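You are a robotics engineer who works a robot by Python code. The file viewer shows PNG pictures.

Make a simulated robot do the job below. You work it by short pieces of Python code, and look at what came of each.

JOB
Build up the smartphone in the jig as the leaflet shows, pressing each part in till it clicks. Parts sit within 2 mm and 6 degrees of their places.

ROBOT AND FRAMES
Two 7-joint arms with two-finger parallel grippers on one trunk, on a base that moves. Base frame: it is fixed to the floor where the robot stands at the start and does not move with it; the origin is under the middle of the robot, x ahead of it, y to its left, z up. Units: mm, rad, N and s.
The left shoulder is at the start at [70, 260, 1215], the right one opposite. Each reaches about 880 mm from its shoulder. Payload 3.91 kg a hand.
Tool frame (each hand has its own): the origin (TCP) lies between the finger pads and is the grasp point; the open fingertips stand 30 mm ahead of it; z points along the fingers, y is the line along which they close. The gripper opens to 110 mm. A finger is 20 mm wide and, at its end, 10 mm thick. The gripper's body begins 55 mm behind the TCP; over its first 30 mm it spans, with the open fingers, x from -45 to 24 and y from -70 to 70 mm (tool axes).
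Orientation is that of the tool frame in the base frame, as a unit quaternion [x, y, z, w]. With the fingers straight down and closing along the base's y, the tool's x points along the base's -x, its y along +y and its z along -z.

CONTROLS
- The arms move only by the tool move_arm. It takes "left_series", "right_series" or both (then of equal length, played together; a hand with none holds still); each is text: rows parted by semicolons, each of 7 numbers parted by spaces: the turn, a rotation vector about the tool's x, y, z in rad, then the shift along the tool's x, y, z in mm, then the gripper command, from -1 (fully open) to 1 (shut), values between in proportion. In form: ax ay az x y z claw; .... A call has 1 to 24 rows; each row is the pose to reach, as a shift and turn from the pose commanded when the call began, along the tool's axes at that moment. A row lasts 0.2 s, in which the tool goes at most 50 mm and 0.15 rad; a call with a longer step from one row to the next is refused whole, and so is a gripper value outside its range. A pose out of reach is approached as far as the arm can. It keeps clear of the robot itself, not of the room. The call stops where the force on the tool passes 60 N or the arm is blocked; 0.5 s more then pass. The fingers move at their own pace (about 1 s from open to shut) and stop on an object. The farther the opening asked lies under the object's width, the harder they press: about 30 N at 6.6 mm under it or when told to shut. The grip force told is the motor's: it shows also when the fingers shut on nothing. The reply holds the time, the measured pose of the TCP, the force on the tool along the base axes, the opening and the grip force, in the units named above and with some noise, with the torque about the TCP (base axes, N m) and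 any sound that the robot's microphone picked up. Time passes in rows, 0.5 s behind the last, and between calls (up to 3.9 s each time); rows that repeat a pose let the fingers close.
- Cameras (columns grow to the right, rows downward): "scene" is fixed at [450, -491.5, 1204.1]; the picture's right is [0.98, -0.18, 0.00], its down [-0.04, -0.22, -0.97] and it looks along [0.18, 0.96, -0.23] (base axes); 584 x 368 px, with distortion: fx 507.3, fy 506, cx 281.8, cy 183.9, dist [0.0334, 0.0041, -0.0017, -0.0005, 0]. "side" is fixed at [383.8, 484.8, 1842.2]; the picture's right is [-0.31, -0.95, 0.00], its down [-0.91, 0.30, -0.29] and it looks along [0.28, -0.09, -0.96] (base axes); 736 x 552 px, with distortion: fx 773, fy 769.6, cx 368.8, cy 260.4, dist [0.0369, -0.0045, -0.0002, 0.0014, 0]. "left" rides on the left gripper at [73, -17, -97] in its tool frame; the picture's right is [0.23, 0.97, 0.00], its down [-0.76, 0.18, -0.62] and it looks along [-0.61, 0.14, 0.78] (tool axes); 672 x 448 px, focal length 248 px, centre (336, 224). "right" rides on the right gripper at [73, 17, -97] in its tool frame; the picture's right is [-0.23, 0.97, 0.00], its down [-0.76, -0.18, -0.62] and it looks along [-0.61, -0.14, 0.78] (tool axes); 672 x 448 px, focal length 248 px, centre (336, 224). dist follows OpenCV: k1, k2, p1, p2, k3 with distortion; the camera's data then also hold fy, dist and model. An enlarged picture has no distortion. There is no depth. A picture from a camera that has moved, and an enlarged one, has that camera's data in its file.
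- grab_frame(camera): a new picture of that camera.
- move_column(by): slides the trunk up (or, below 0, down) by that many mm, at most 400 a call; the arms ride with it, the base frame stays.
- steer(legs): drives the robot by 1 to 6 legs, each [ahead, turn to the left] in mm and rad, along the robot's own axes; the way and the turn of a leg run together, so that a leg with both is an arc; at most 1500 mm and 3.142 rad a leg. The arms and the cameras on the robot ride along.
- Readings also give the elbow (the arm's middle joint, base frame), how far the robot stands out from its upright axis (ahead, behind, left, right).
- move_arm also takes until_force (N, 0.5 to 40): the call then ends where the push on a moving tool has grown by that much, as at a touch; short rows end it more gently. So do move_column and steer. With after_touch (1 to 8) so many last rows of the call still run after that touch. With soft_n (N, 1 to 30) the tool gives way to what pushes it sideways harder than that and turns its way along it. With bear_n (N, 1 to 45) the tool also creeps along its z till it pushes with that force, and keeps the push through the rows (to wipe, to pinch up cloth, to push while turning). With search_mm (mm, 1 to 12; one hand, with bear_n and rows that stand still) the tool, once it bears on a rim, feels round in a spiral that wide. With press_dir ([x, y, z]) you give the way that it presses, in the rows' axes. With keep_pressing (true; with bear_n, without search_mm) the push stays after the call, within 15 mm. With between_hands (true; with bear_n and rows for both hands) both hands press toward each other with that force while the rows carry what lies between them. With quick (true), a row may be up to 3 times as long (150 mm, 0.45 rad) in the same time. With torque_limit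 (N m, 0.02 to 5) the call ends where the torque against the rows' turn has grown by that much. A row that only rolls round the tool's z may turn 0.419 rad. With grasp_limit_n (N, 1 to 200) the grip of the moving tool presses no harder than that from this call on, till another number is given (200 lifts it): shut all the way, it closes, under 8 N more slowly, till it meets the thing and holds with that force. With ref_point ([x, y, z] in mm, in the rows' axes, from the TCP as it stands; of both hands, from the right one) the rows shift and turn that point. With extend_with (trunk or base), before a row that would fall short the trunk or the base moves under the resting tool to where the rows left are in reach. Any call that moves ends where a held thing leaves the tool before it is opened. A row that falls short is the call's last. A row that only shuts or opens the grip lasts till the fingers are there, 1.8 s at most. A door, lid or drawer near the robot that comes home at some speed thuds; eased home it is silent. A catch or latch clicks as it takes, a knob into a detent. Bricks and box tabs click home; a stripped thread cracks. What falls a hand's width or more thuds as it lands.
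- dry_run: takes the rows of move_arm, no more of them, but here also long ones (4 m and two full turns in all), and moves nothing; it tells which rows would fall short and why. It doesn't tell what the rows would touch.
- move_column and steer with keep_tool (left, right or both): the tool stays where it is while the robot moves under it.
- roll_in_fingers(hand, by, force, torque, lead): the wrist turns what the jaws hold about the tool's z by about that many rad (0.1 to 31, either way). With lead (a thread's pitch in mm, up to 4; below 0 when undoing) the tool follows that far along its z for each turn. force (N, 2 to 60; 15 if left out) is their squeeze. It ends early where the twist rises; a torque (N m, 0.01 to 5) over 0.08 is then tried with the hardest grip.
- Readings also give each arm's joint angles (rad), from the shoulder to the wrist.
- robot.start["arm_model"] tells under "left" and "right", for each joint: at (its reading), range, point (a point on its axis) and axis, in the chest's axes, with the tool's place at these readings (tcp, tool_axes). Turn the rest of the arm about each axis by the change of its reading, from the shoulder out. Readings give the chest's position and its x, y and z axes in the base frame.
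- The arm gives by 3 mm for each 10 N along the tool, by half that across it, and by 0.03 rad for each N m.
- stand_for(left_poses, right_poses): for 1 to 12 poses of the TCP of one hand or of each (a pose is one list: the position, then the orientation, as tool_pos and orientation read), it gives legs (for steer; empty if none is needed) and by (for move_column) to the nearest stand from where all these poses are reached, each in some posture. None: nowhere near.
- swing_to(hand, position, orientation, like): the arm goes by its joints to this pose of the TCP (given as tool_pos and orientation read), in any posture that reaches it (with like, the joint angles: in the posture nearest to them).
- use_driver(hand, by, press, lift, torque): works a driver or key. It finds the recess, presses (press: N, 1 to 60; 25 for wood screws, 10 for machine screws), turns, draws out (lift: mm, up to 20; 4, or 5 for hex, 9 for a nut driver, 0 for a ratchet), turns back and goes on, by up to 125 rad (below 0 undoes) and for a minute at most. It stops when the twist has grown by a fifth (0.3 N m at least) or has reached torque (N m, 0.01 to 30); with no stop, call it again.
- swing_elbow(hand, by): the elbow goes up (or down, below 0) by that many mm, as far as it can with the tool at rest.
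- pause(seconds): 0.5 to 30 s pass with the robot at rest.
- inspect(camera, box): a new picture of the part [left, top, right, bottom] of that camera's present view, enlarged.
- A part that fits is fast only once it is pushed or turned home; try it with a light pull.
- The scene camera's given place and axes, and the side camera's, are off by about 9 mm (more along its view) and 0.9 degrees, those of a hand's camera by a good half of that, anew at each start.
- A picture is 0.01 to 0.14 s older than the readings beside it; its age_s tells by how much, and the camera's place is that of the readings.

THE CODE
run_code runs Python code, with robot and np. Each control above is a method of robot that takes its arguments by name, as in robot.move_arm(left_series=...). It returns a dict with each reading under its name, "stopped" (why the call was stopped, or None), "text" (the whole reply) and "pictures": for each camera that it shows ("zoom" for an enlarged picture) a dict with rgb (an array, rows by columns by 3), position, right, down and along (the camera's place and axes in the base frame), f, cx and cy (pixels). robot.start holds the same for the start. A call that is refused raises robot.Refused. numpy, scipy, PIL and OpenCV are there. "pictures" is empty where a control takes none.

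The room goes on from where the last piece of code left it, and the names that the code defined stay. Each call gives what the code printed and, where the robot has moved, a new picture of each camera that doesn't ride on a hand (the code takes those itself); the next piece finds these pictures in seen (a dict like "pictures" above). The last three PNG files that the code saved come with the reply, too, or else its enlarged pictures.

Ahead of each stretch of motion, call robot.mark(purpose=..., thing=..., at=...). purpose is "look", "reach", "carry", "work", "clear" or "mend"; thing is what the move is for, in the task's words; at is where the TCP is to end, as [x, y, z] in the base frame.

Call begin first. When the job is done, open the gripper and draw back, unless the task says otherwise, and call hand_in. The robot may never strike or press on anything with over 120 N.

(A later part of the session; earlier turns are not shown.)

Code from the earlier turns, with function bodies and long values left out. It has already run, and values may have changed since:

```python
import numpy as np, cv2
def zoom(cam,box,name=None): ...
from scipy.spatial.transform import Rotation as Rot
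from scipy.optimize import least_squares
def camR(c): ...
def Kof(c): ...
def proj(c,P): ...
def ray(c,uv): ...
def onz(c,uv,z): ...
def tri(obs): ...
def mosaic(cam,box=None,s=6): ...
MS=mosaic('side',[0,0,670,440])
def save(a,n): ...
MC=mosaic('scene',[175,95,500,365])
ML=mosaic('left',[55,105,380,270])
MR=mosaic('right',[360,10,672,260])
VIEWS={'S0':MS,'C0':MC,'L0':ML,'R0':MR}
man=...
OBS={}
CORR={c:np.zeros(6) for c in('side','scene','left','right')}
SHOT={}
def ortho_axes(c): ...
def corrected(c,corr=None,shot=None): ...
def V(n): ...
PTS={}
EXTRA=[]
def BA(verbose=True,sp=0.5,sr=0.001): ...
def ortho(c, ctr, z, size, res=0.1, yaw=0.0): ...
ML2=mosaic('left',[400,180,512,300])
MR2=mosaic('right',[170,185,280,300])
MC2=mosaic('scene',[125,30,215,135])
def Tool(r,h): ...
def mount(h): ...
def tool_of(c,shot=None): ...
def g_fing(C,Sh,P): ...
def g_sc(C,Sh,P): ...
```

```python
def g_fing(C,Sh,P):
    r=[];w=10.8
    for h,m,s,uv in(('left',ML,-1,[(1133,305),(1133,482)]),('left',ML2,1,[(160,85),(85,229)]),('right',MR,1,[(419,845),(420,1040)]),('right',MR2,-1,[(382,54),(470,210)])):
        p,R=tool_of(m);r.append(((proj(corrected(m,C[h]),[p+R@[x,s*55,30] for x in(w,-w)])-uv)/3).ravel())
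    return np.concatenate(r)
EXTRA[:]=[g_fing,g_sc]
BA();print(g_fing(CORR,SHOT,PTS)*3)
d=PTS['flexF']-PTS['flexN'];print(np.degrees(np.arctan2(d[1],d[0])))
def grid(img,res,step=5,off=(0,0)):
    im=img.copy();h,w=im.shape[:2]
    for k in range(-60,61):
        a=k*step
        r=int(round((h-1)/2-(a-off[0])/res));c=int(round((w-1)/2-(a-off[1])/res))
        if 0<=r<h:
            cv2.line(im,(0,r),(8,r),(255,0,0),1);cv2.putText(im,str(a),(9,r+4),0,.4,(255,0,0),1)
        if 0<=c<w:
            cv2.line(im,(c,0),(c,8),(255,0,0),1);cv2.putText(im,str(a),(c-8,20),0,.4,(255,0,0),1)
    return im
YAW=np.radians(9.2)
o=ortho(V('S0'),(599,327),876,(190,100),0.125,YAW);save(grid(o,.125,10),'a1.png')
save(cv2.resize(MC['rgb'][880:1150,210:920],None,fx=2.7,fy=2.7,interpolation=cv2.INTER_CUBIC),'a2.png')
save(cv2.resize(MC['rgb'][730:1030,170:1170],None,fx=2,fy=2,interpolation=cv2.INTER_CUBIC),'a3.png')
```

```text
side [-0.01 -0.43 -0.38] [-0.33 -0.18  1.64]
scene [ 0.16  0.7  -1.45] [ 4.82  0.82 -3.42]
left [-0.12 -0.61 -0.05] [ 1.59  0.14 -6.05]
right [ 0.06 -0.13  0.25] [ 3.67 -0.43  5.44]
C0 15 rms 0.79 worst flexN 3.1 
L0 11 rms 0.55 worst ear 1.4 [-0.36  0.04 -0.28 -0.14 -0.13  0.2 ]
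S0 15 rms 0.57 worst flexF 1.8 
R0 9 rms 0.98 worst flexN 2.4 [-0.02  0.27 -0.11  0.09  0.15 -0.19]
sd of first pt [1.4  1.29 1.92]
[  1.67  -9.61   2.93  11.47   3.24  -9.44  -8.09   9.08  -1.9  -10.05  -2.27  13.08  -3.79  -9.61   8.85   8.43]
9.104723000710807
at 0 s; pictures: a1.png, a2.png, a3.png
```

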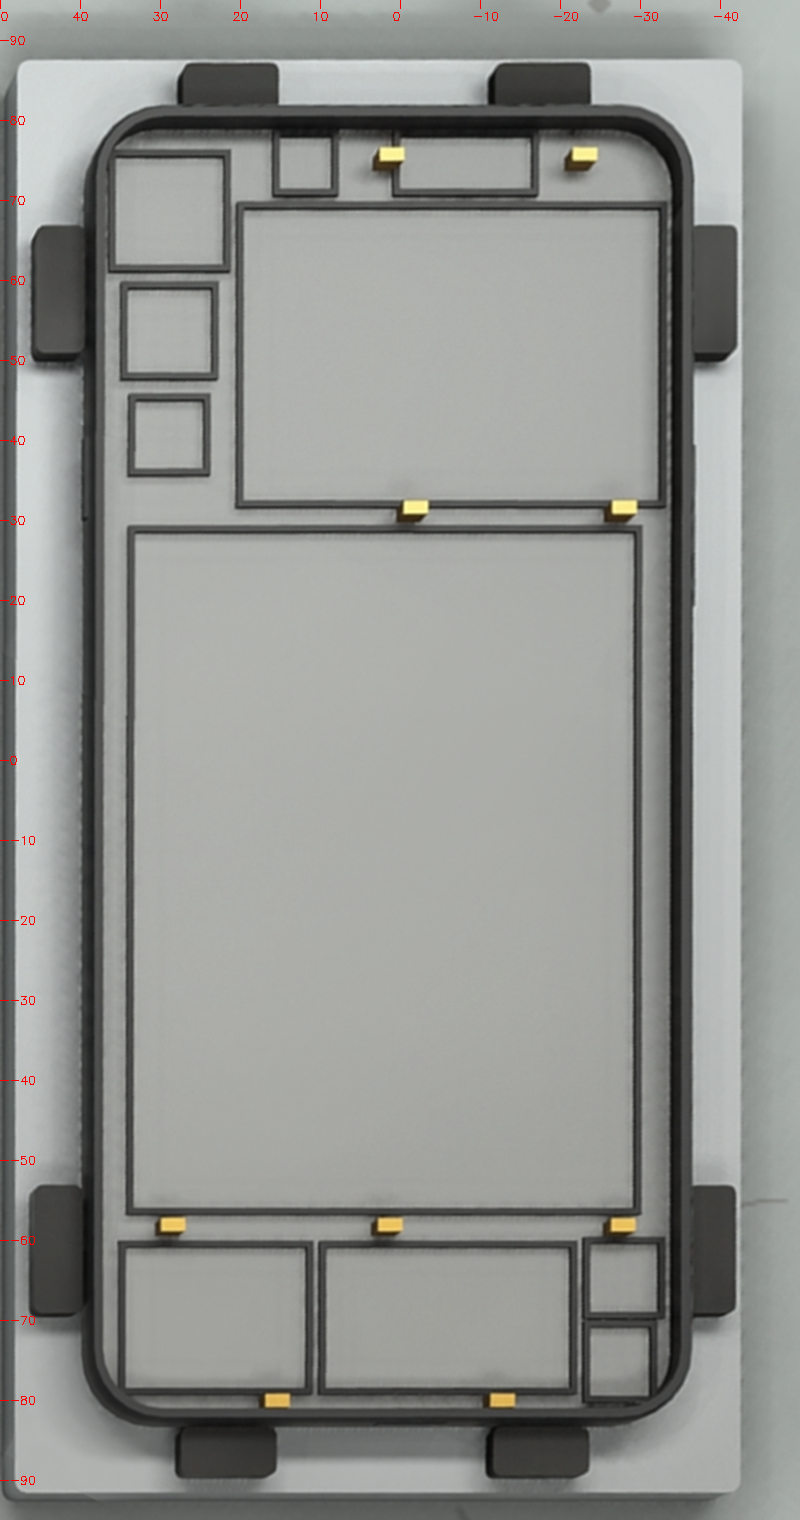

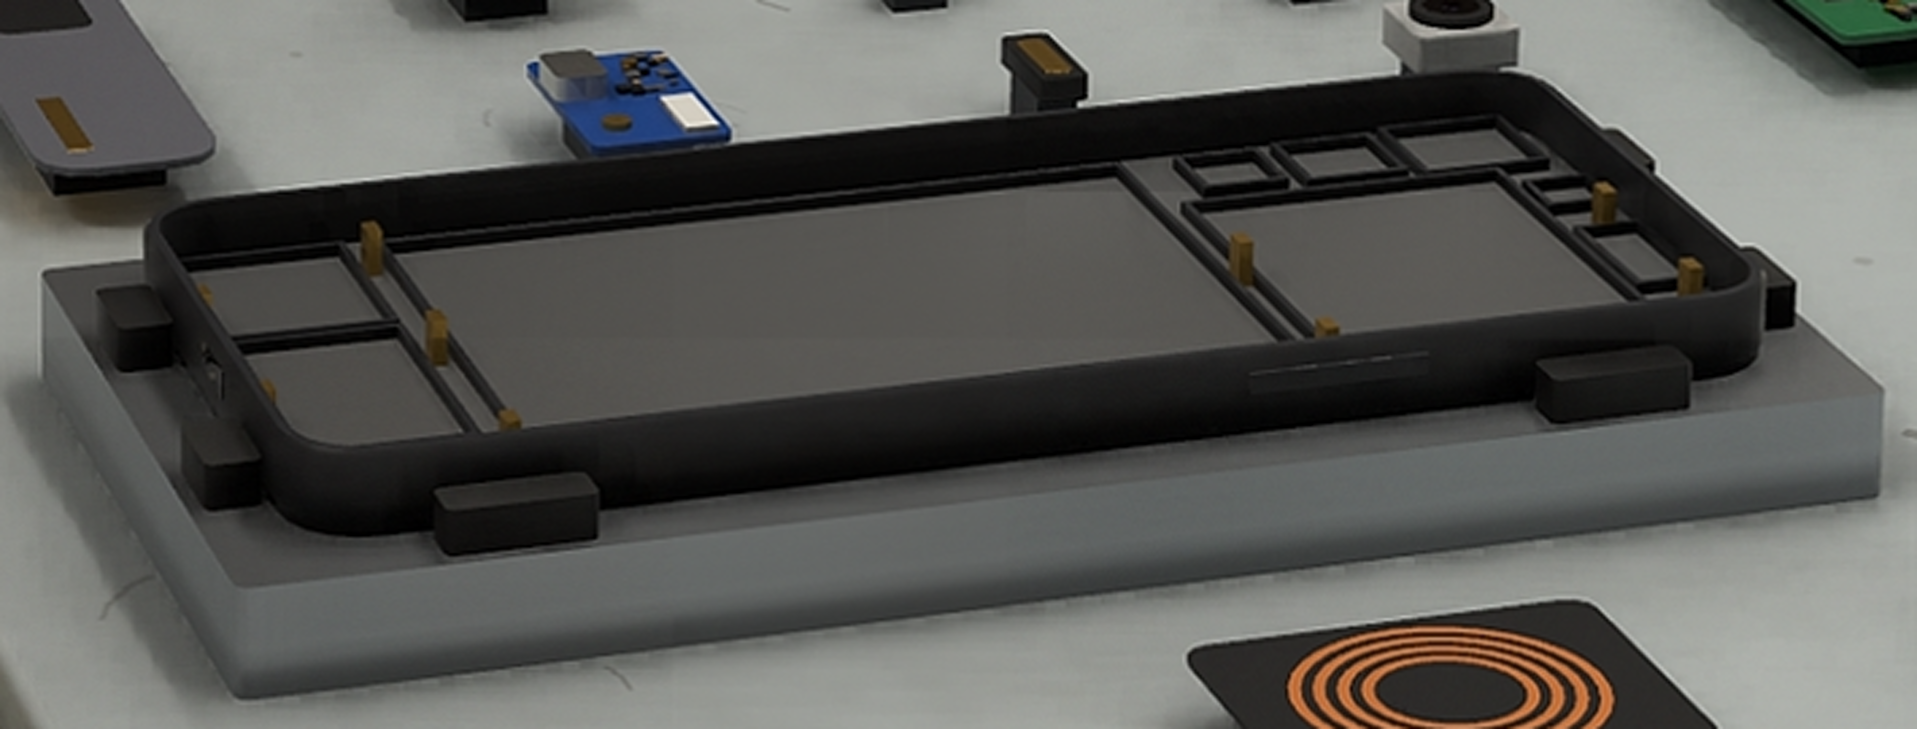

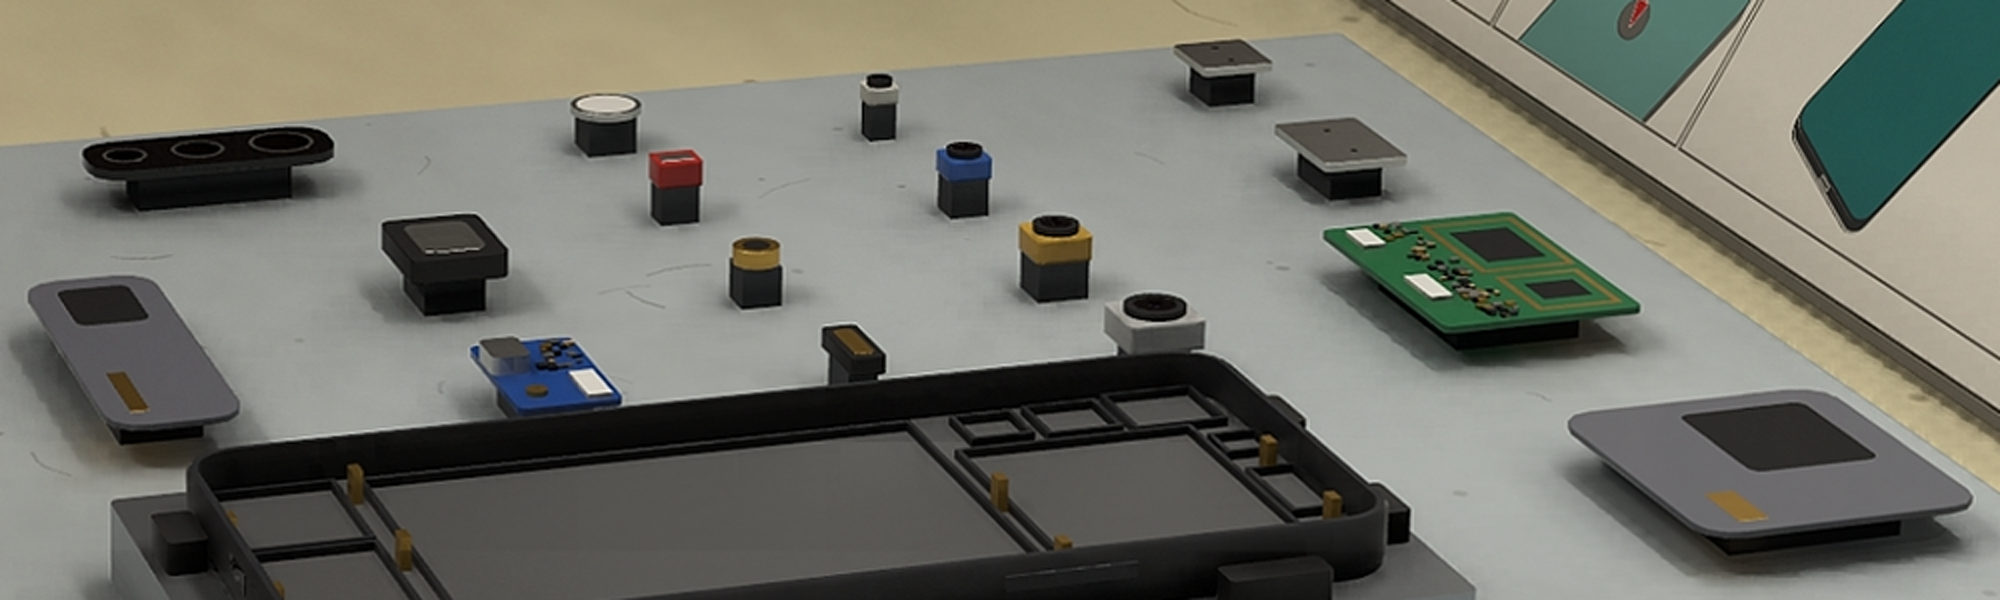

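```python
FW=9.65
def g_fing(C,Sh,P):
    r=[];w=FW
    for h,m,s,uv in(('left',ML,-1,[(1133,305),(1133,482)]),('left',ML2,1,[(160,85),(85,229)]),('right',MR,1,[(419,845),(420,1040)]),('right',MR2,-1,[(382,54),(470,210)])):
        p,R=tool_of(m);r.append(((proj(corrected(m,C[h]),[p+R@[x,s*55,30] for x in(w,-w)])-uv)/3).ravel())
    return np.concatenate(r)
EXTRA[:]=[g_fing,g_sc]
OLD=V('S0')
def from_ortho(col,row): return np.array([660+(575-row)*.33,340+(878-col)*.33,872])
# pixel in the side mosaic of things seen in the first ortho picture
c_first=corrected(MS,np.r_[np.radians([-0.18,-0.37,-0.49]),0.56,-0.02,1.71])
def spx(col,row): return proj(c_first,from_ortho(col,row))[0]
BA(False);print(g_fing(CORR,SHOT,PTS)*3)
def gray(a): 
    g=cv2.cvtColor(a,cv2.COLOR_RGB2GRAY).astype(np.float32);return g
def match(ref,tgt,P,half=4,search=2.5,res=0.08,blur=0.25,col=False):
    a=ortho(ref,P,P[2],(2*half,2*half),res);b=ortho(tgt,P,P[2],(2*half+2*search,2*half+2*search),res)
    a,b=[cv2.GaussianBlur(x.astype(np.float32) if col else gray(x),(0,0),blur/res) for x in(a,b)]
    m=cv2.matchTemplate(b,a,cv2.TM_CCOEFF_NORMED);i,j=np.unravel_index(m.argmax(),m.shape)
    if i in(0,m.shape[0]-1) or j in(0,m.shape[1]-1): return None,0
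    di=(m[i-1,j]-m[i+1,j])/(2*(m[i-1,j]-2*m[i,j]+m[i+1,j]));dj=(m[i,j-1]-m[i,j+1])/(2*(m[i,j-1]-2*m[i,j]+m[i,j+1]))
    d=-np.array([i+di-(m.shape[0]-1)/2,j+dj-(m.shape[1]-1)/2])*res
    return np.r_[d,0],float(m[i,j])
spots={'m1':(1132,907),'m2':(1264,828),'m3':(1301,912),'m4':(1431,786),'m5':(1678,878),'m6':(951,472),'m7':(579,561),'m8':(153,746),'m9':(389,938),'m10':(1469,965),'m11':(1500,1010),'m12':(490,790),'m13':(130,354),'m14':(948,244),'m15':(686,1133)}
for k,cr in spots.items():
    P=onz(V('S0'),spx(*cr),861)[0]
    print(k,P,[(v,)+tuple(np.round(x,2) if x is not None else None for x in match(V('S0'),V(v),P,3,4)) for v in('L0','R0','C0')])
```

```text
[ 0.28 -0.28  1.32  0.75  0.61 -1.25 -1.76  0.84 -0.28  0.1  -0.56  1.26 -0.7  -0.85  1.5  -0.35]
m1 [554.88 254.8  861.  ] [('L0', array([-0.55,  0.24,  0.  ]), np.float64(1.0)), ('R0', array([-0.51, -0.14,  0.  ]), np.float64(1.0)), ('C0', array([-0.73,  0.03,  0.  ]), np.float64(0.99))]
m2 [581.16 210.73 861.  ] [('L0', array([-0.59,  0.2 ,  0.  ]), np.float64(1.0)), ('R0', array([-0.59, -0.06,  0.  ]), np.float64(1.0)), ('C0', array([-0.72,  0.36,  0.  ]), np.float64(0.99))]
m3 [553.11 198.45 861.  ] [('L0', array([-0.59,  0.26,  0.  ]), np.float64(1.0)), ('R0', array([-0.57, -0.07,  0.  ]), np.float64(1.0)), ('C0', array([-0.75,  0.35,  0.  ]), np.float64(0.99))]
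m4 [595.08 155.01 861.  ] [('L0', array([-0.63,  0.21,  0.  ]), np.float64(0.99)), ('R0', array([-0.68, -0.99,  0.  ]), np.float64(0.47)), ('C0', array([-0.68,  0.64,  0.  ]), np.float64(0.99))]
m5 [564.24  72.74 861.  ] [('L0', array([-0.63,  0.3 ,  0.  ]), np.float64(1.0)), ('R0', array([-0.73,  0.39,  0.  ]), np.float64(1.0)), ('C0', array([-0.79,  0.73,  0.  ]), np.float64(1.0))]
m6 [700.18 314.89 861.  ] [('L0', array([ 0.49, -2.58,  0.  ]), np.float64(0.86)), ('R0', array([-0.28, -0.05,  0.  ]), np.float64(0.95)), ('C0', array([-0.53,  0.22,  0.  ]), np.float64(0.97))]
m7 [670.69 439.05 861.  ] [('L0', array([-0.7 , -0.14,  0.  ]), np.float64(0.94)), ('R0', array([ 0.85, -3.57,  0.  ]), np.float64(0.64)), ('C0', array([-1.3 , -3.57,  0.  ]), np.float64(0.46))]
m8 [609.18 581.31 861.  ] [('L0', array([-0.57, -0.39,  0.  ]), np.float64(0.99)), ('R0', None, np.int64(0)), ('C0', array([-1.47,  1.89,  0.  ]), np.float64(0.47))]
m9 [544.96 502.65 861.  ] [('L0', array([-0.45,  0.06,  0.  ]), np.float64(0.78)), ('R0', array([ 3.52, -2.4 ,  0.  ]), np.float64(1.0)), ('C0', array([-0.36, -2.83,  0.  ]), np.float64(0.74))]
m10 [535.34 142.48 861.  ] [('L0', array([-1.85, -0.08,  0.  ]), np.float64(0.9)), ('R0', array([-0.72, -0.3 ,  0.  ]), np.float64(0.87)), ('C0', array([-1.56, -1.04,  0.  ]), np.float64(0.84))]
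m11 [520.31 132.17 861.  ] [('L0', array([-0.56, -0.72,  0.  ]), np.float64(0.99)), ('R0', array([-0.91,  2.22,  0.  ]), np.float64(0.99)), ('C0', array([-0.94,  1.92,  0.  ]), np.float64(0.99))]
m12 [594.3  468.87 861.  ] [('L0', array([-0.56, -0.24,  0.  ]), np.float64(0.98)), ('R0', array([-0.41, -0.27,  0.  ]), np.float64(0.99)), ('C0', array([-0.56, -0.79,  0.  ]), np.float64(0.97))]
m13 [740.11 588.81 861.  ] [('L0', array([-0.81, -0.66,  0.  ]), np.float64(0.97)), ('R0', None, np.int64(0)), ('C0', array([-0.36, -0.87,  0.  ]), np.float64(0.97))]
m14 [776.32 315.74 861.  ] [('L0', array([-0.76, -0.23,  0.  ]), np.float64(0.96)), ('R0', None, np.int64(0)), ('C0', array([-0.3 ,  0.31,  0.  ]), np.float64(0.98))]
m15 [479.73 403.68 861.  ] [('L0', array([-0.37,  0.07,  0.  ]), np.float64(0.99)), ('R0', array([-0.32, -0.52,  0.  ]), np.float64(1.0)), ('C0', array([-0.77, -0.66,  0.  ]), np.float64(0.99))]
at 0 s; pictures: none, as the robot has not moved
```

```python
FEAT={}
def addfeat(k,uv,z,half,views):
    FEAT[k]=dict(uv=np.array(uv,float),half=half);OBS[k]={'S0':(np.array(uv,float),0.6)}
    PTS[k]=onz(V('S0'),uv,z)[0]
    for v in views: obs(k,v,search=2.0)
def obs(k,v,search=1.5,thr=0.8,sig=None,ref='S0'):
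    P=onz(V(ref),OBS[k][ref][0],PTS[k][2])[0]
    d,s=match(V(ref),V(v),P,FEAT[k]['half'],search)
    if d is None or s<thr: print('  fail',k,v,s);OBS[k].pop(v,None);return
    c=V(v);dist=np.linalg.norm(P-c['position'])
    OBS[k][v]=(proj(c,P+d)[0],sig or max(0.6,0.08*c['f']/dist))
for k,vs in dict(m1='LRC',m2='LRC',m3='LRC',m4='LC',m5='LRC',m6='RC',m8='L',m12='LRC',m13='LC',m14='LC',m15='LRC').items():
    addfeat(k,spx(*spots[k]),860.4,3,[v+'0' for v in vs])
MATS=[k for k in FEAT]
for k,half,vs in(('fp',4.5,'LC'),('motor',2.6,'LRC'),('ear',2.6,'LR'),('spk',7,'LRC'),('coil',9,'C'),('backfp',9,'RC'),('shB',7.5,'LRC'),('shS',5.5,'LC'),('lens',6,'LC'),('bcg',4,'LRC'),('tcg',7,'LC')):
    uv=OBS[k]['S0'][0];z=PTS[k][2];keep=dict(OBS[k]);addfeat(k,uv,z,half,[v+'0' for v in vs])
for k in('flexN','flexF'): OBS[k]={v:(o[0],3.) for v,o in OBS[k].items()}
for k,cr,z,half,vs in(('mb1',(522,345),869.5,13,'LRC'),('mb2',(594,333),869.5,9,'LRC'),('sub1',(673,832),870,4,'LRC'),('sub2',(680,859),869.5,3,'LRC'),('tcb',(810,288),869.5,15,'LC'),('bcb',(528,1055),869,10,'LC'),('batp',(1148,338),872.5,24,'C'),('red',(359,746),872,2.8,'LC')):
    addfeat(k,spx(*cr),z,half,[v+'0' for v in vs])
c2=corrected(MS,np.r_[np.radians([-0.01,-0.43,-0.38]),-0.33,-0.18,1.64])
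def spx2(col,row):
    a,b=(759.5-row)*.125,(399.5-col)*.125
    return proj(c2,[599+np.cos(YAW)*a-np.sin(YAW)*b,327+np.sin(YAW)*a+np.cos(YAW)*b,876])[0]
for k,cr,vs in(('r1',(208,474),'LR'),('r2',(215,378),'LR'),('r3',(232,205),'LR'),('r4',(315,1243),'R'),('r5',(240,505),'LR'),('r6',(580,1243),'LR'),('r7',(335,197),'LR')):
    addfeat(k,spx2(*cr),875.3,3,[v+'0' for v in vs])
def g_flat(C,Sh,P):
    z=np.array([P[k][2] for k in MATS if k in P]);return (z-z.mean())/0.05
EXTRA[:]=[g_fing,g_sc,g_flat]
E=BA()
for k in PTS: print(k,PTS[k],{v:np.round(E[k,v],1).tolist() for v in OBS[k] if (k,v) in E})
```

```text
fail m4 C0 0
  fail m5 C0 0
  fail fp L0 0.5344296097755432
  fail fp C0 0.09237858653068542
  fail ear L0 0
  fail ear R0 0
  fail shB R0 0.7544934153556824
  fail shB C0 0
  fail shS C0 0.7373777627944946
  fail bcg C0 0
  fail tcg C0 0.6988340616226196
  fail mb1 R0 0.7447775602340698
  fail mb1 C0 0.6037179827690125
  fail sub2 C0 0.4764424264431
  fail batp C0 0
side [-0.17 -0.52 -0.28] [ 1.96 -1.43  3.95]
scene [ 0.14  0.69 -1.18] [ 4.36  1.48 -1.75]
left [ 0.08 -0.52  0.04] [ 1.22  0.76 -5.76]
right [ 0.36 -0.23  0.23] [3.99 0.42 5.77]
S0 38 rms 0.55 worst flexF 3.5 
L0 32 rms 0.37 worst bcg 1.6 [-0.41 -0.02 -0.46 -0.16 -0.5   0.38]
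R0 23 rms 0.52 worst flexN 2.7 [ 0.47  0.34 -0.04  0.11  0.54 -0.36]
C0 22 rms 0.59 worst flexF 2.8 
sd of first pt [0.77 0.62 0.82]
fp [599.68 553.61 868.43] {}
motor [612.75 467.68 871.29] {'S0': [-0.0, 0.2], 'L0': [0.2, 0.2], 'R0': [-0.3, 0.1], 'C0': [-0.2, -0.3]}
ear [621.59 418.37 871.18] {}
spk [561.76 474.68 872.57] {'S0': [0.1, 0.1], 'L0': [-0.1, 0.2], 'R0': [0.2, -0.1], 'C0': [0.3, 0.4]}
coil [629.38 238.97 869.1 ] {'S0': [-0.0, -0.0], 'C0': [-0.0, 0.0]}
backfp [761.   148.3  869.57] {'S0': [-0.1, 0.1], 'R0': [-0.2, 0.8], 'C0': [-0.3, 0.2]}
shB [726.22 515.92 869.53] {'S0': [-0.0, 0.0], 'L0': [-0.1, -0.0]}
shS [717.04 570.13 869.78] {'S0': [0.0, -0.0], 'L0': [0.0, 0.0]}
lens [524.8  534.21 870.06] {'S0': [-0.0, 0.1], 'L0': [-0.1, 0.0], 'C0': [0.1, -0.0]}
flexN [534.75 168.4  868.63] {'C0': [1.6, 0.9], 'L0': [-0.7, -1.0], 'R0': [2.3, -1.4], 'S0': [0.6, -1.0]}
flexF [633.65 184.09 868.92] {'C0': [-2.8, 0.5], 'L0': [-0.1, -1.2], 'S0': [-0.9, -3.4]}
lf1 [830.7  464.96 912.64] {'C0': [-0.9, -1.0], 'R0': [-1.2, 0.0], 'S0': [-0.5, -0.1]}
lf2 [ 910.03  715.09 1114.92] {'C0': [0.1, -0.0], 'S0': [-0.0, 0.0]}
bcg [506.09 414.89 867.9 ] {'S0': [1.6, -2.3], 'L0': [1.6, -0.2], 'R0': [0.1, -0.5]}
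tcg [740.64 334.81 869.19] {'S0': [0.4, -0.0], 'L0': [0.6, 0.2]}
m1 [553.87 255.07 861.34] {'S0': [-0.0, 0.2], 'L0': [-0.3, -0.0], 'R0': [0.1, 0.1], 'C0': [0.1, -0.0]}
m2 [580.01 211.09 861.35] {'S0': [0.0, 0.2], 'L0': [-0.1, -0.0], 'R0': [0.2, 0.2], 'C0': [0.1, 0.2]}
m3 [552.01 198.87 861.35] {'S0': [0.0, 0.2], 'L0': [-0.1, 0.0], 'R0': [0.3, 0.1], 'C0': [0.1, 0.3]}
m4 [593.83 155.51 861.34] {'S0': [0.0, 0.0], 'L0': [0.0, 0.0]}
m5 [562.9   73.56 861.35] {'S0': [-0.0, 0.2], 'L0': [0.1, -0.0], 'R0': [-0.1, 0.3]}
m6 [698.98 314.87 861.35] {'S0': [-0.1, -0.0], 'R0': [-0.2, -0.3], 'C0': [0.1, -0.0]}
m8 [608.61 580.89 861.34] {'S0': [-0.0, 0.1], 'L0': [-0.1, 0.2]}
m12 [593.5  468.68 861.35] {'S0': [-0.2, 0.4], 'L0': [0.5, -0.0], 'R0': [-0.7, 0.4], 'C0': [-0.3, -0.4]}
m13 [739.37 588.18 861.34] {'S0': [0.1, -0.1], 'L0': [0.1, 0.2], 'C0': [-0.2, -0.3]}
m14 [774.96 315.58 861.34] {'S0': [0.1, -0.2], 'L0': [0.2, -0.0], 'C0': [-0.2, 0.0]}
m15 [479.07 403.67 861.34] {'S0': [0.1, 0.2], 'L0': [-0.2, -0.1], 'R0': [0.2, 0.1], 'C0': [0.3, -0.1]}
mb1 [738.88 457.75 869.45] {'S0': [0.1, -0.0], 'L0': [0.1, 0.0]}
mb2 [742.69 434.   869.55] {'S0': [-0.1, 0.1], 'L0': [0.2, 0.1], 'R0': [-0.4, 0.3], 'C0': [-0.2, -0.2]}
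sub1 [577.84 408.4  869.6 ] {'S0': [-0.4, -0.3], 'L0': [-1.4, -0.2], 'R0': [0.6, -0.5], 'C0': [0.4, 0.8]}
sub2 [568.62 406.14 870.4 ] {'S0': [0.0, 0.2], 'L0': [-0.0, 0.2], 'R0': [-0.0, 0.1]}
tcb [757.37 362.57 869.41] {'S0': [0.1, -0.0], 'L0': [0.1, 0.1], 'C0': [-0.1, 0.0]}
bcb [504.25 456.44 869.31] {'S0': [-0.0, 0.2], 'L0': [-0.1, -0.1], 'C0': [0.3, -0.1]}
batp [740.57 251.84 872.5 ] {}
red [605.95 511.9  872.01] {'S0': [0.0, 0.1], 'L0': [-0.0, 0.1], 'C0': [0.0, 0.0]}
r1 [628.42 356.43 876.77] {'S0': [-0.1, -0.0], 'L0': [-0.1, 0.0], 'R0': [-0.0, -0.1]}
r2 [640.35 357.46 876.81] {'S0': [-0.1, -0.0], 'L0': [-0.1, -0.1], 'R0': [0.0, 0.0]}
r3 [662.01 358.77 876.79] {'S0': [-0.1, -0.3], 'L0': [-0.1, -0.3], 'R0': [0.1, -0.2]}
r4 [536.03 327.99 876.53] {'S0': [-0.0, -0.1], 'R0': [0.0, -0.1]}
r5 [625.28 351.87 876.78] {'S0': [-0.1, -0.2], 'L0': [-0.2, -0.2], 'R0': [0.1, -0.2]}
r6 [541.26 295.44 876.5 ] {'S0': [-0.2, -0.0], 'L0': [-0.2, -0.1], 'R0': [-0.0, -0.0]}
r7 [664.99 346.28 876.79] {'S0': [-0.0, -0.2], 'L0': [-0.1, -0.1], 'R0': [0.1, -0.2]}
at 0 s; pictures: none, as the robot has not moved
```

```python
def Rz(a): return np.array([[np.cos(a),-np.sin(a),0],[np.sin(a),np.cos(a),0],[0,0,1]])
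def elev(c,P0,dirv,size,res=0.05):
    # vertical plane through P0 along dirv
    h,w=int(size[0]/res),int(size[1]/res)
    A,B=np.meshgrid(-(np.arange(h)-(h-1)/2)*res,(np.arange(w)-(w-1)/2)*res,indexing='ij')
    P=np.asarray(P0,float)+B.reshape(-1,1)*np.asarray(dirv)+A.reshape(-1,1)*[0,0,1]
    uv=proj(c,P).astype(np.float32).reshape(h,w,2);return cv2.remap(c['rgb'],uv[...,0],uv[...,1],cv2.INTER_CUBIC)
def gam(a,g=0.6): return (255*(a/255.)**g).astype(np.uint8)
def ticks(img,res,step=1,lab=None):
    im=img.copy();h,w=im.shape[:2]
    for k in range(-200,201):
        r=int(round((h-1)/2-k*step/res));c=int(round((w-1)/2-k*step/res));L=12 if k%5==0 else 5
        if k==0:L=22
        if 0<=r<h: im[r,:L]=(255,0,0);im[r,-L:]=(255,0,0)
        if 0<=c<w: im[:L,c]=(255,0,0);im[-L:,c]=(255,0,0)
    if lab: cv2.putText(im,lab,(16,30),0,.5,(0,0,255),1)
    return im
def tile(ims,n):
    H=max(i.shape[0] for i in ims);W=max(i.shape[1] for i in ims)
    out=np.full((H*((len(ims)+n-1)//n),W*n,3),255,np.uint8)
    for k,i in enumerate(ims): out[k//n*H:k//n*H+i.shape[0],k%n*W:k%n*W+i.shape[1]]=i
    return out
small={'camG':((633,549),873),'camY':((499,572),873),'camB':((365,593),872.6),'camF':((231,615),871.5),'ear':((642,700),871.2),'motor':((493,724),871.3),'red':((359,746),872),'fp':((235,767),870),'shB':((346,383),869.7),'shS':((183,410),869.7),'spk':((472,880),872.5),'sub':((651,852),869.2)}
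PC={k:onz(V('S0'),spx(*cr),z)[0] for k,(cr,z) in small.items()}
ims=[]
for k in list(small)[:8]:
    for v in('S0','L0'): ims.append(ticks(gam(ortho(V(v),PC[k],PC[k][2],(20,20),.05,YAW)),.05,lab=k+v))
save(tile(ims,4),'a1.png')
ims=[]
for k in list(small)[8:]:
    for v in('S0','L0'): ims.append(ticks(gam(ortho(V(v),PC[k],PC[k][2],(22,36),.05,YAW)),.05,lab=k+v))
save(tile(ims,2),'a2.png')
```

```text
at 0 s; pictures: a1.png, a2.png
```

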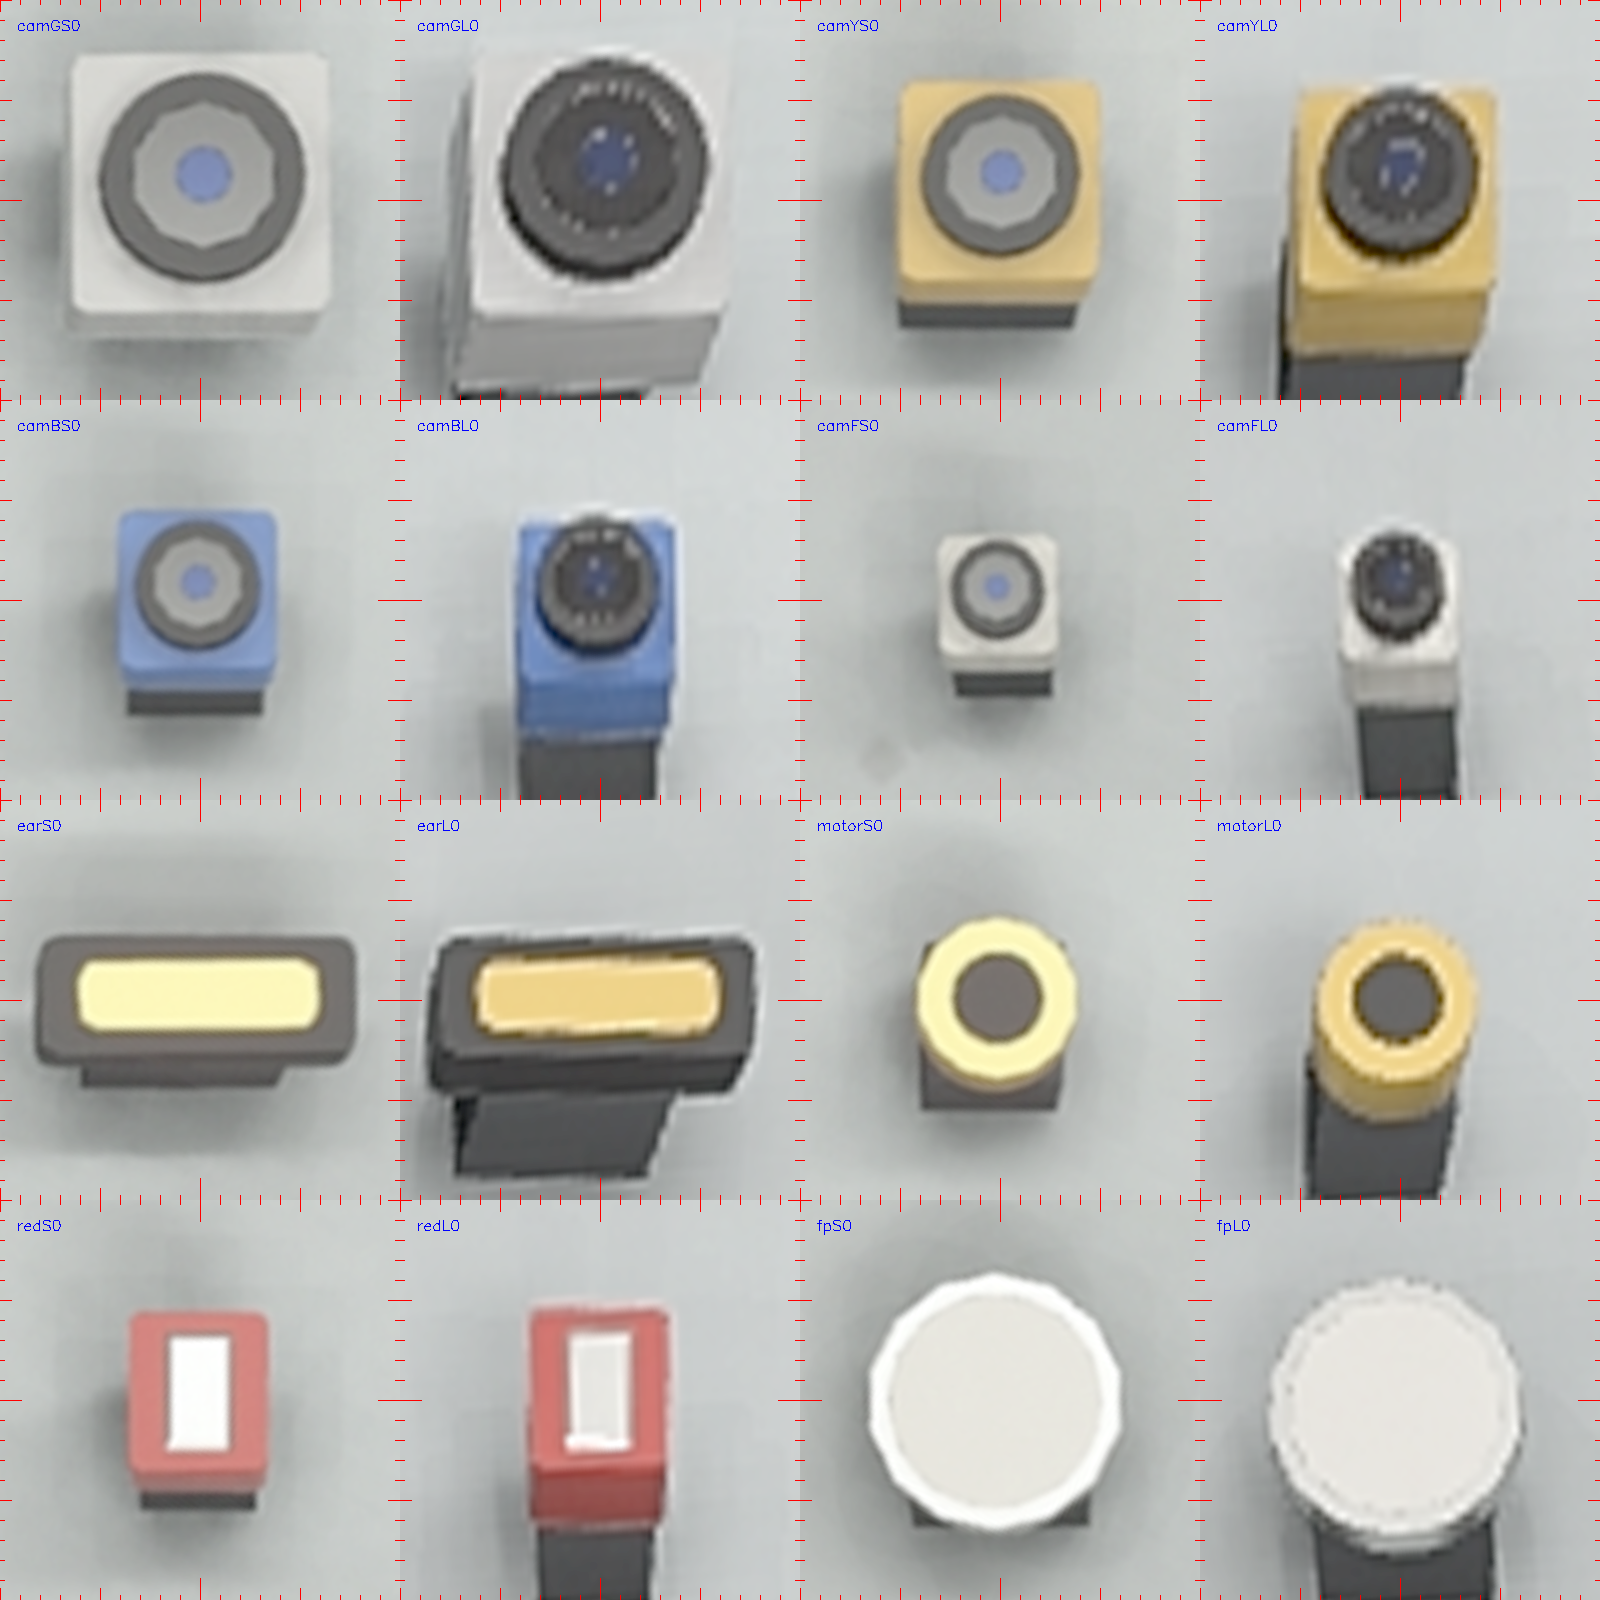

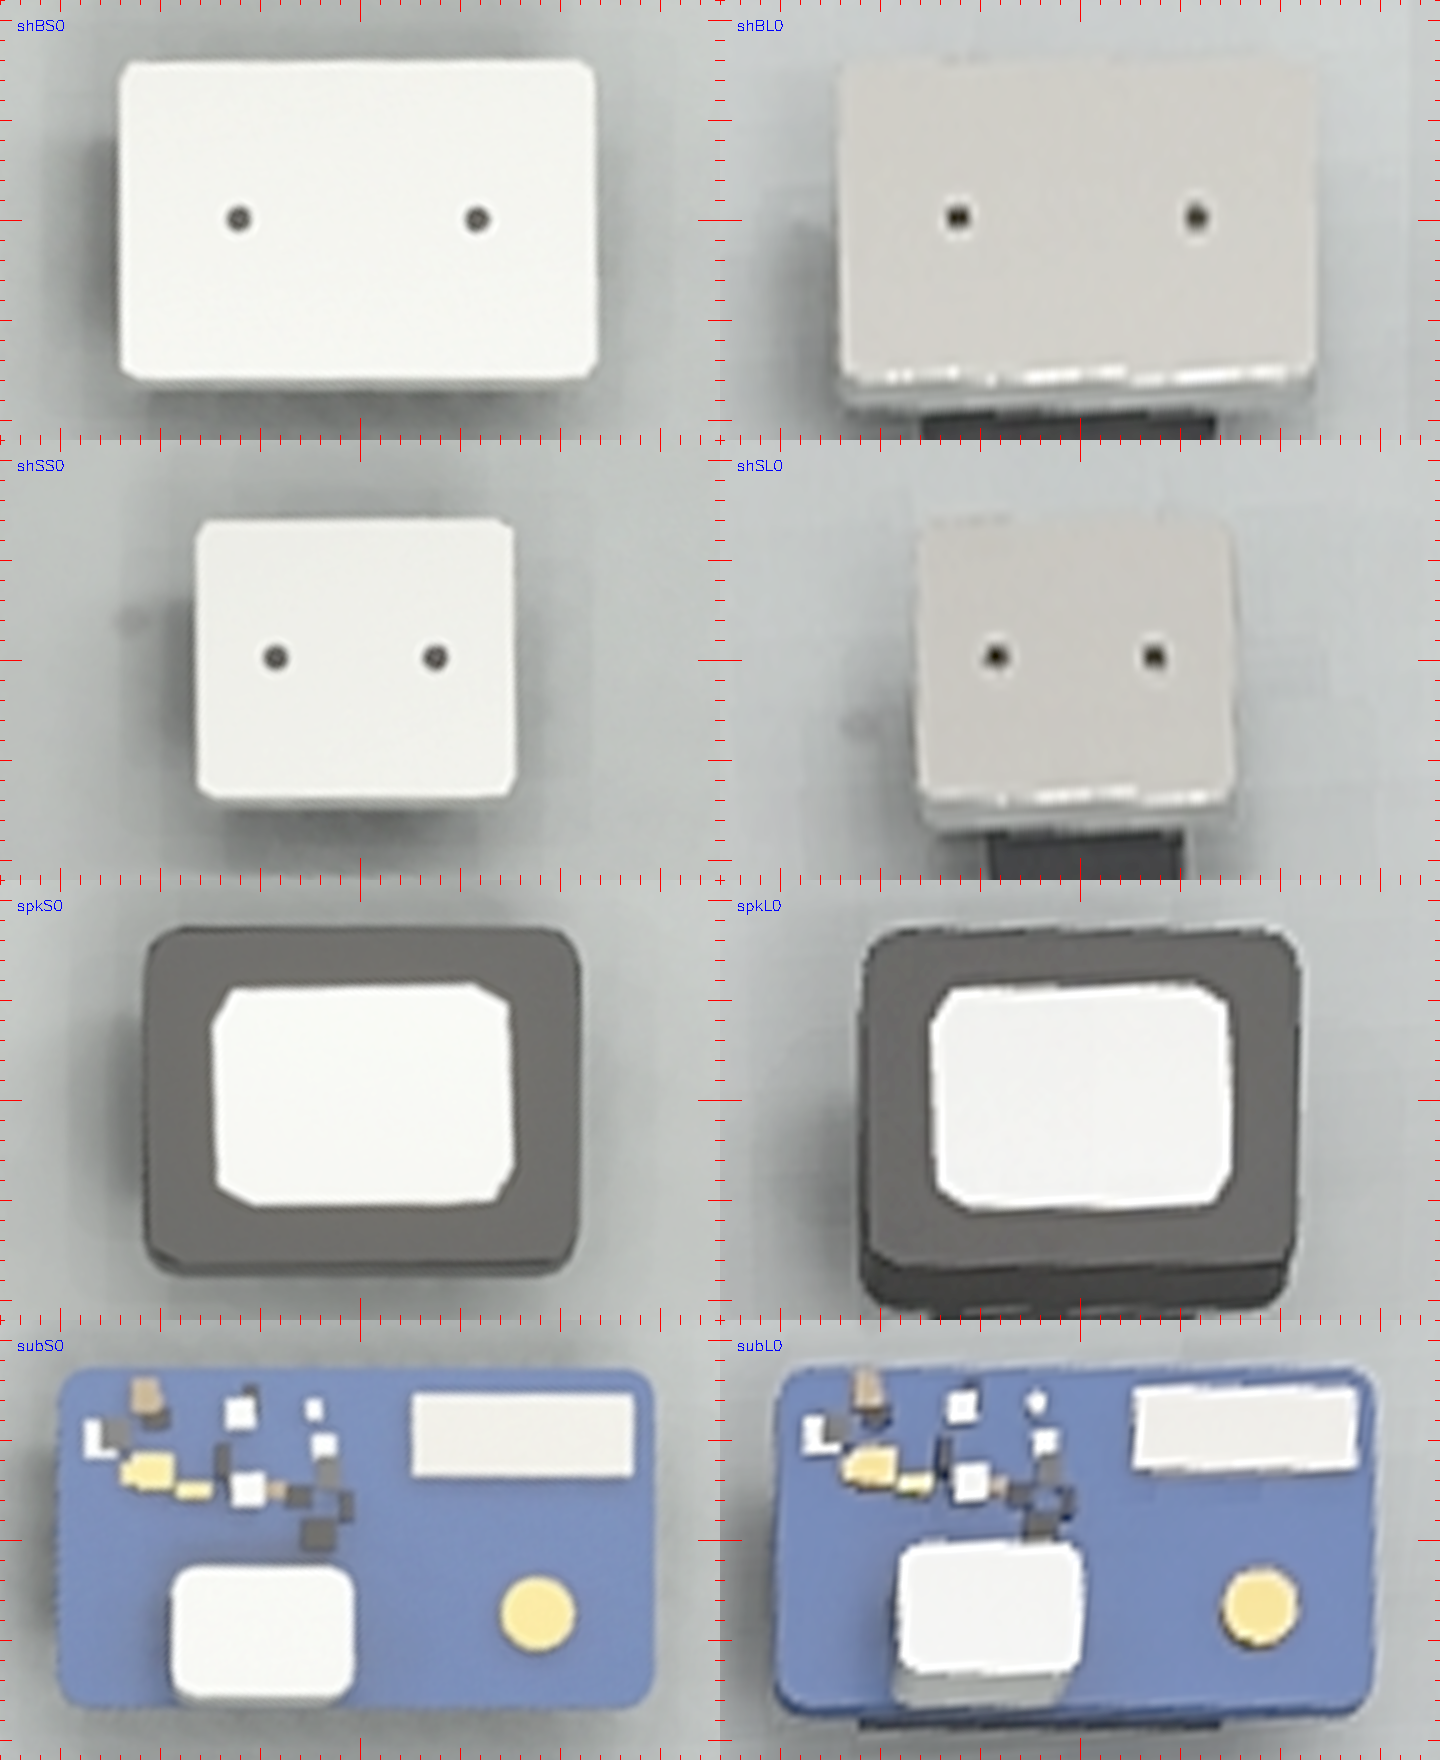

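```python
U=Rz(YAW)[:,0];W_=Rz(YAW)[:,1]
SIZE={'camG':(13,13),'camY':(10,10),'camB':(8,8),'camF':(6,6),'ear':(6,16),'motor':(8,8),'red':(8,7),'fp':(12.6,12.6),'shB':(16,24),'shS':(14,16),'spk':(17,22),'sub':(17,30)}
ims=[]
for k in SIZE:
    P=PC[k]-W_*SIZE[k][1]/2;P[2]=868.35
    ims.append(ticks(gam(elev(V('C0'),P,U,(18,22),.05),.5),.05,lab=k))
save(tile(ims,4),'a1.png')
big={'mb':((556,364),869.3),'tc':((836,303),869.2),'bat':((1180,336),872.5),'coil':((1186,673),869),'flex':((1376,810),868.8),'bc':((591,1045),869.2),'lens':((292,987),870),'back':((1476,381),869.5)}
for k,(cr,z) in big.items(): PC[k]=onz(V('S0'),spx(*cr),z)[0]
ims=[ticks(gam(ortho(V('S0'),PC[k],PC[k][2],s,.1,YAW)),.1,lab=k) for k,s in(('mb',(55,80)),('tc',(55,80)),('coil',(55,80)),('bc',(55,80)),('lens',(55,80)))]
save(tile(ims,2),'a2.png')
ims=[ticks(gam(ortho(V('S0'),PC[k],PC[k][2],s,.1,YAW)),.1,lab=k) for k,s in(('bat',(170,70)),('flex',(170,20)),('back',(170,82)))]
save(np.hstack(ims),'a3.png')
```

```text
at 0 s; pictures: a1.png, a2.png, a3.png
```

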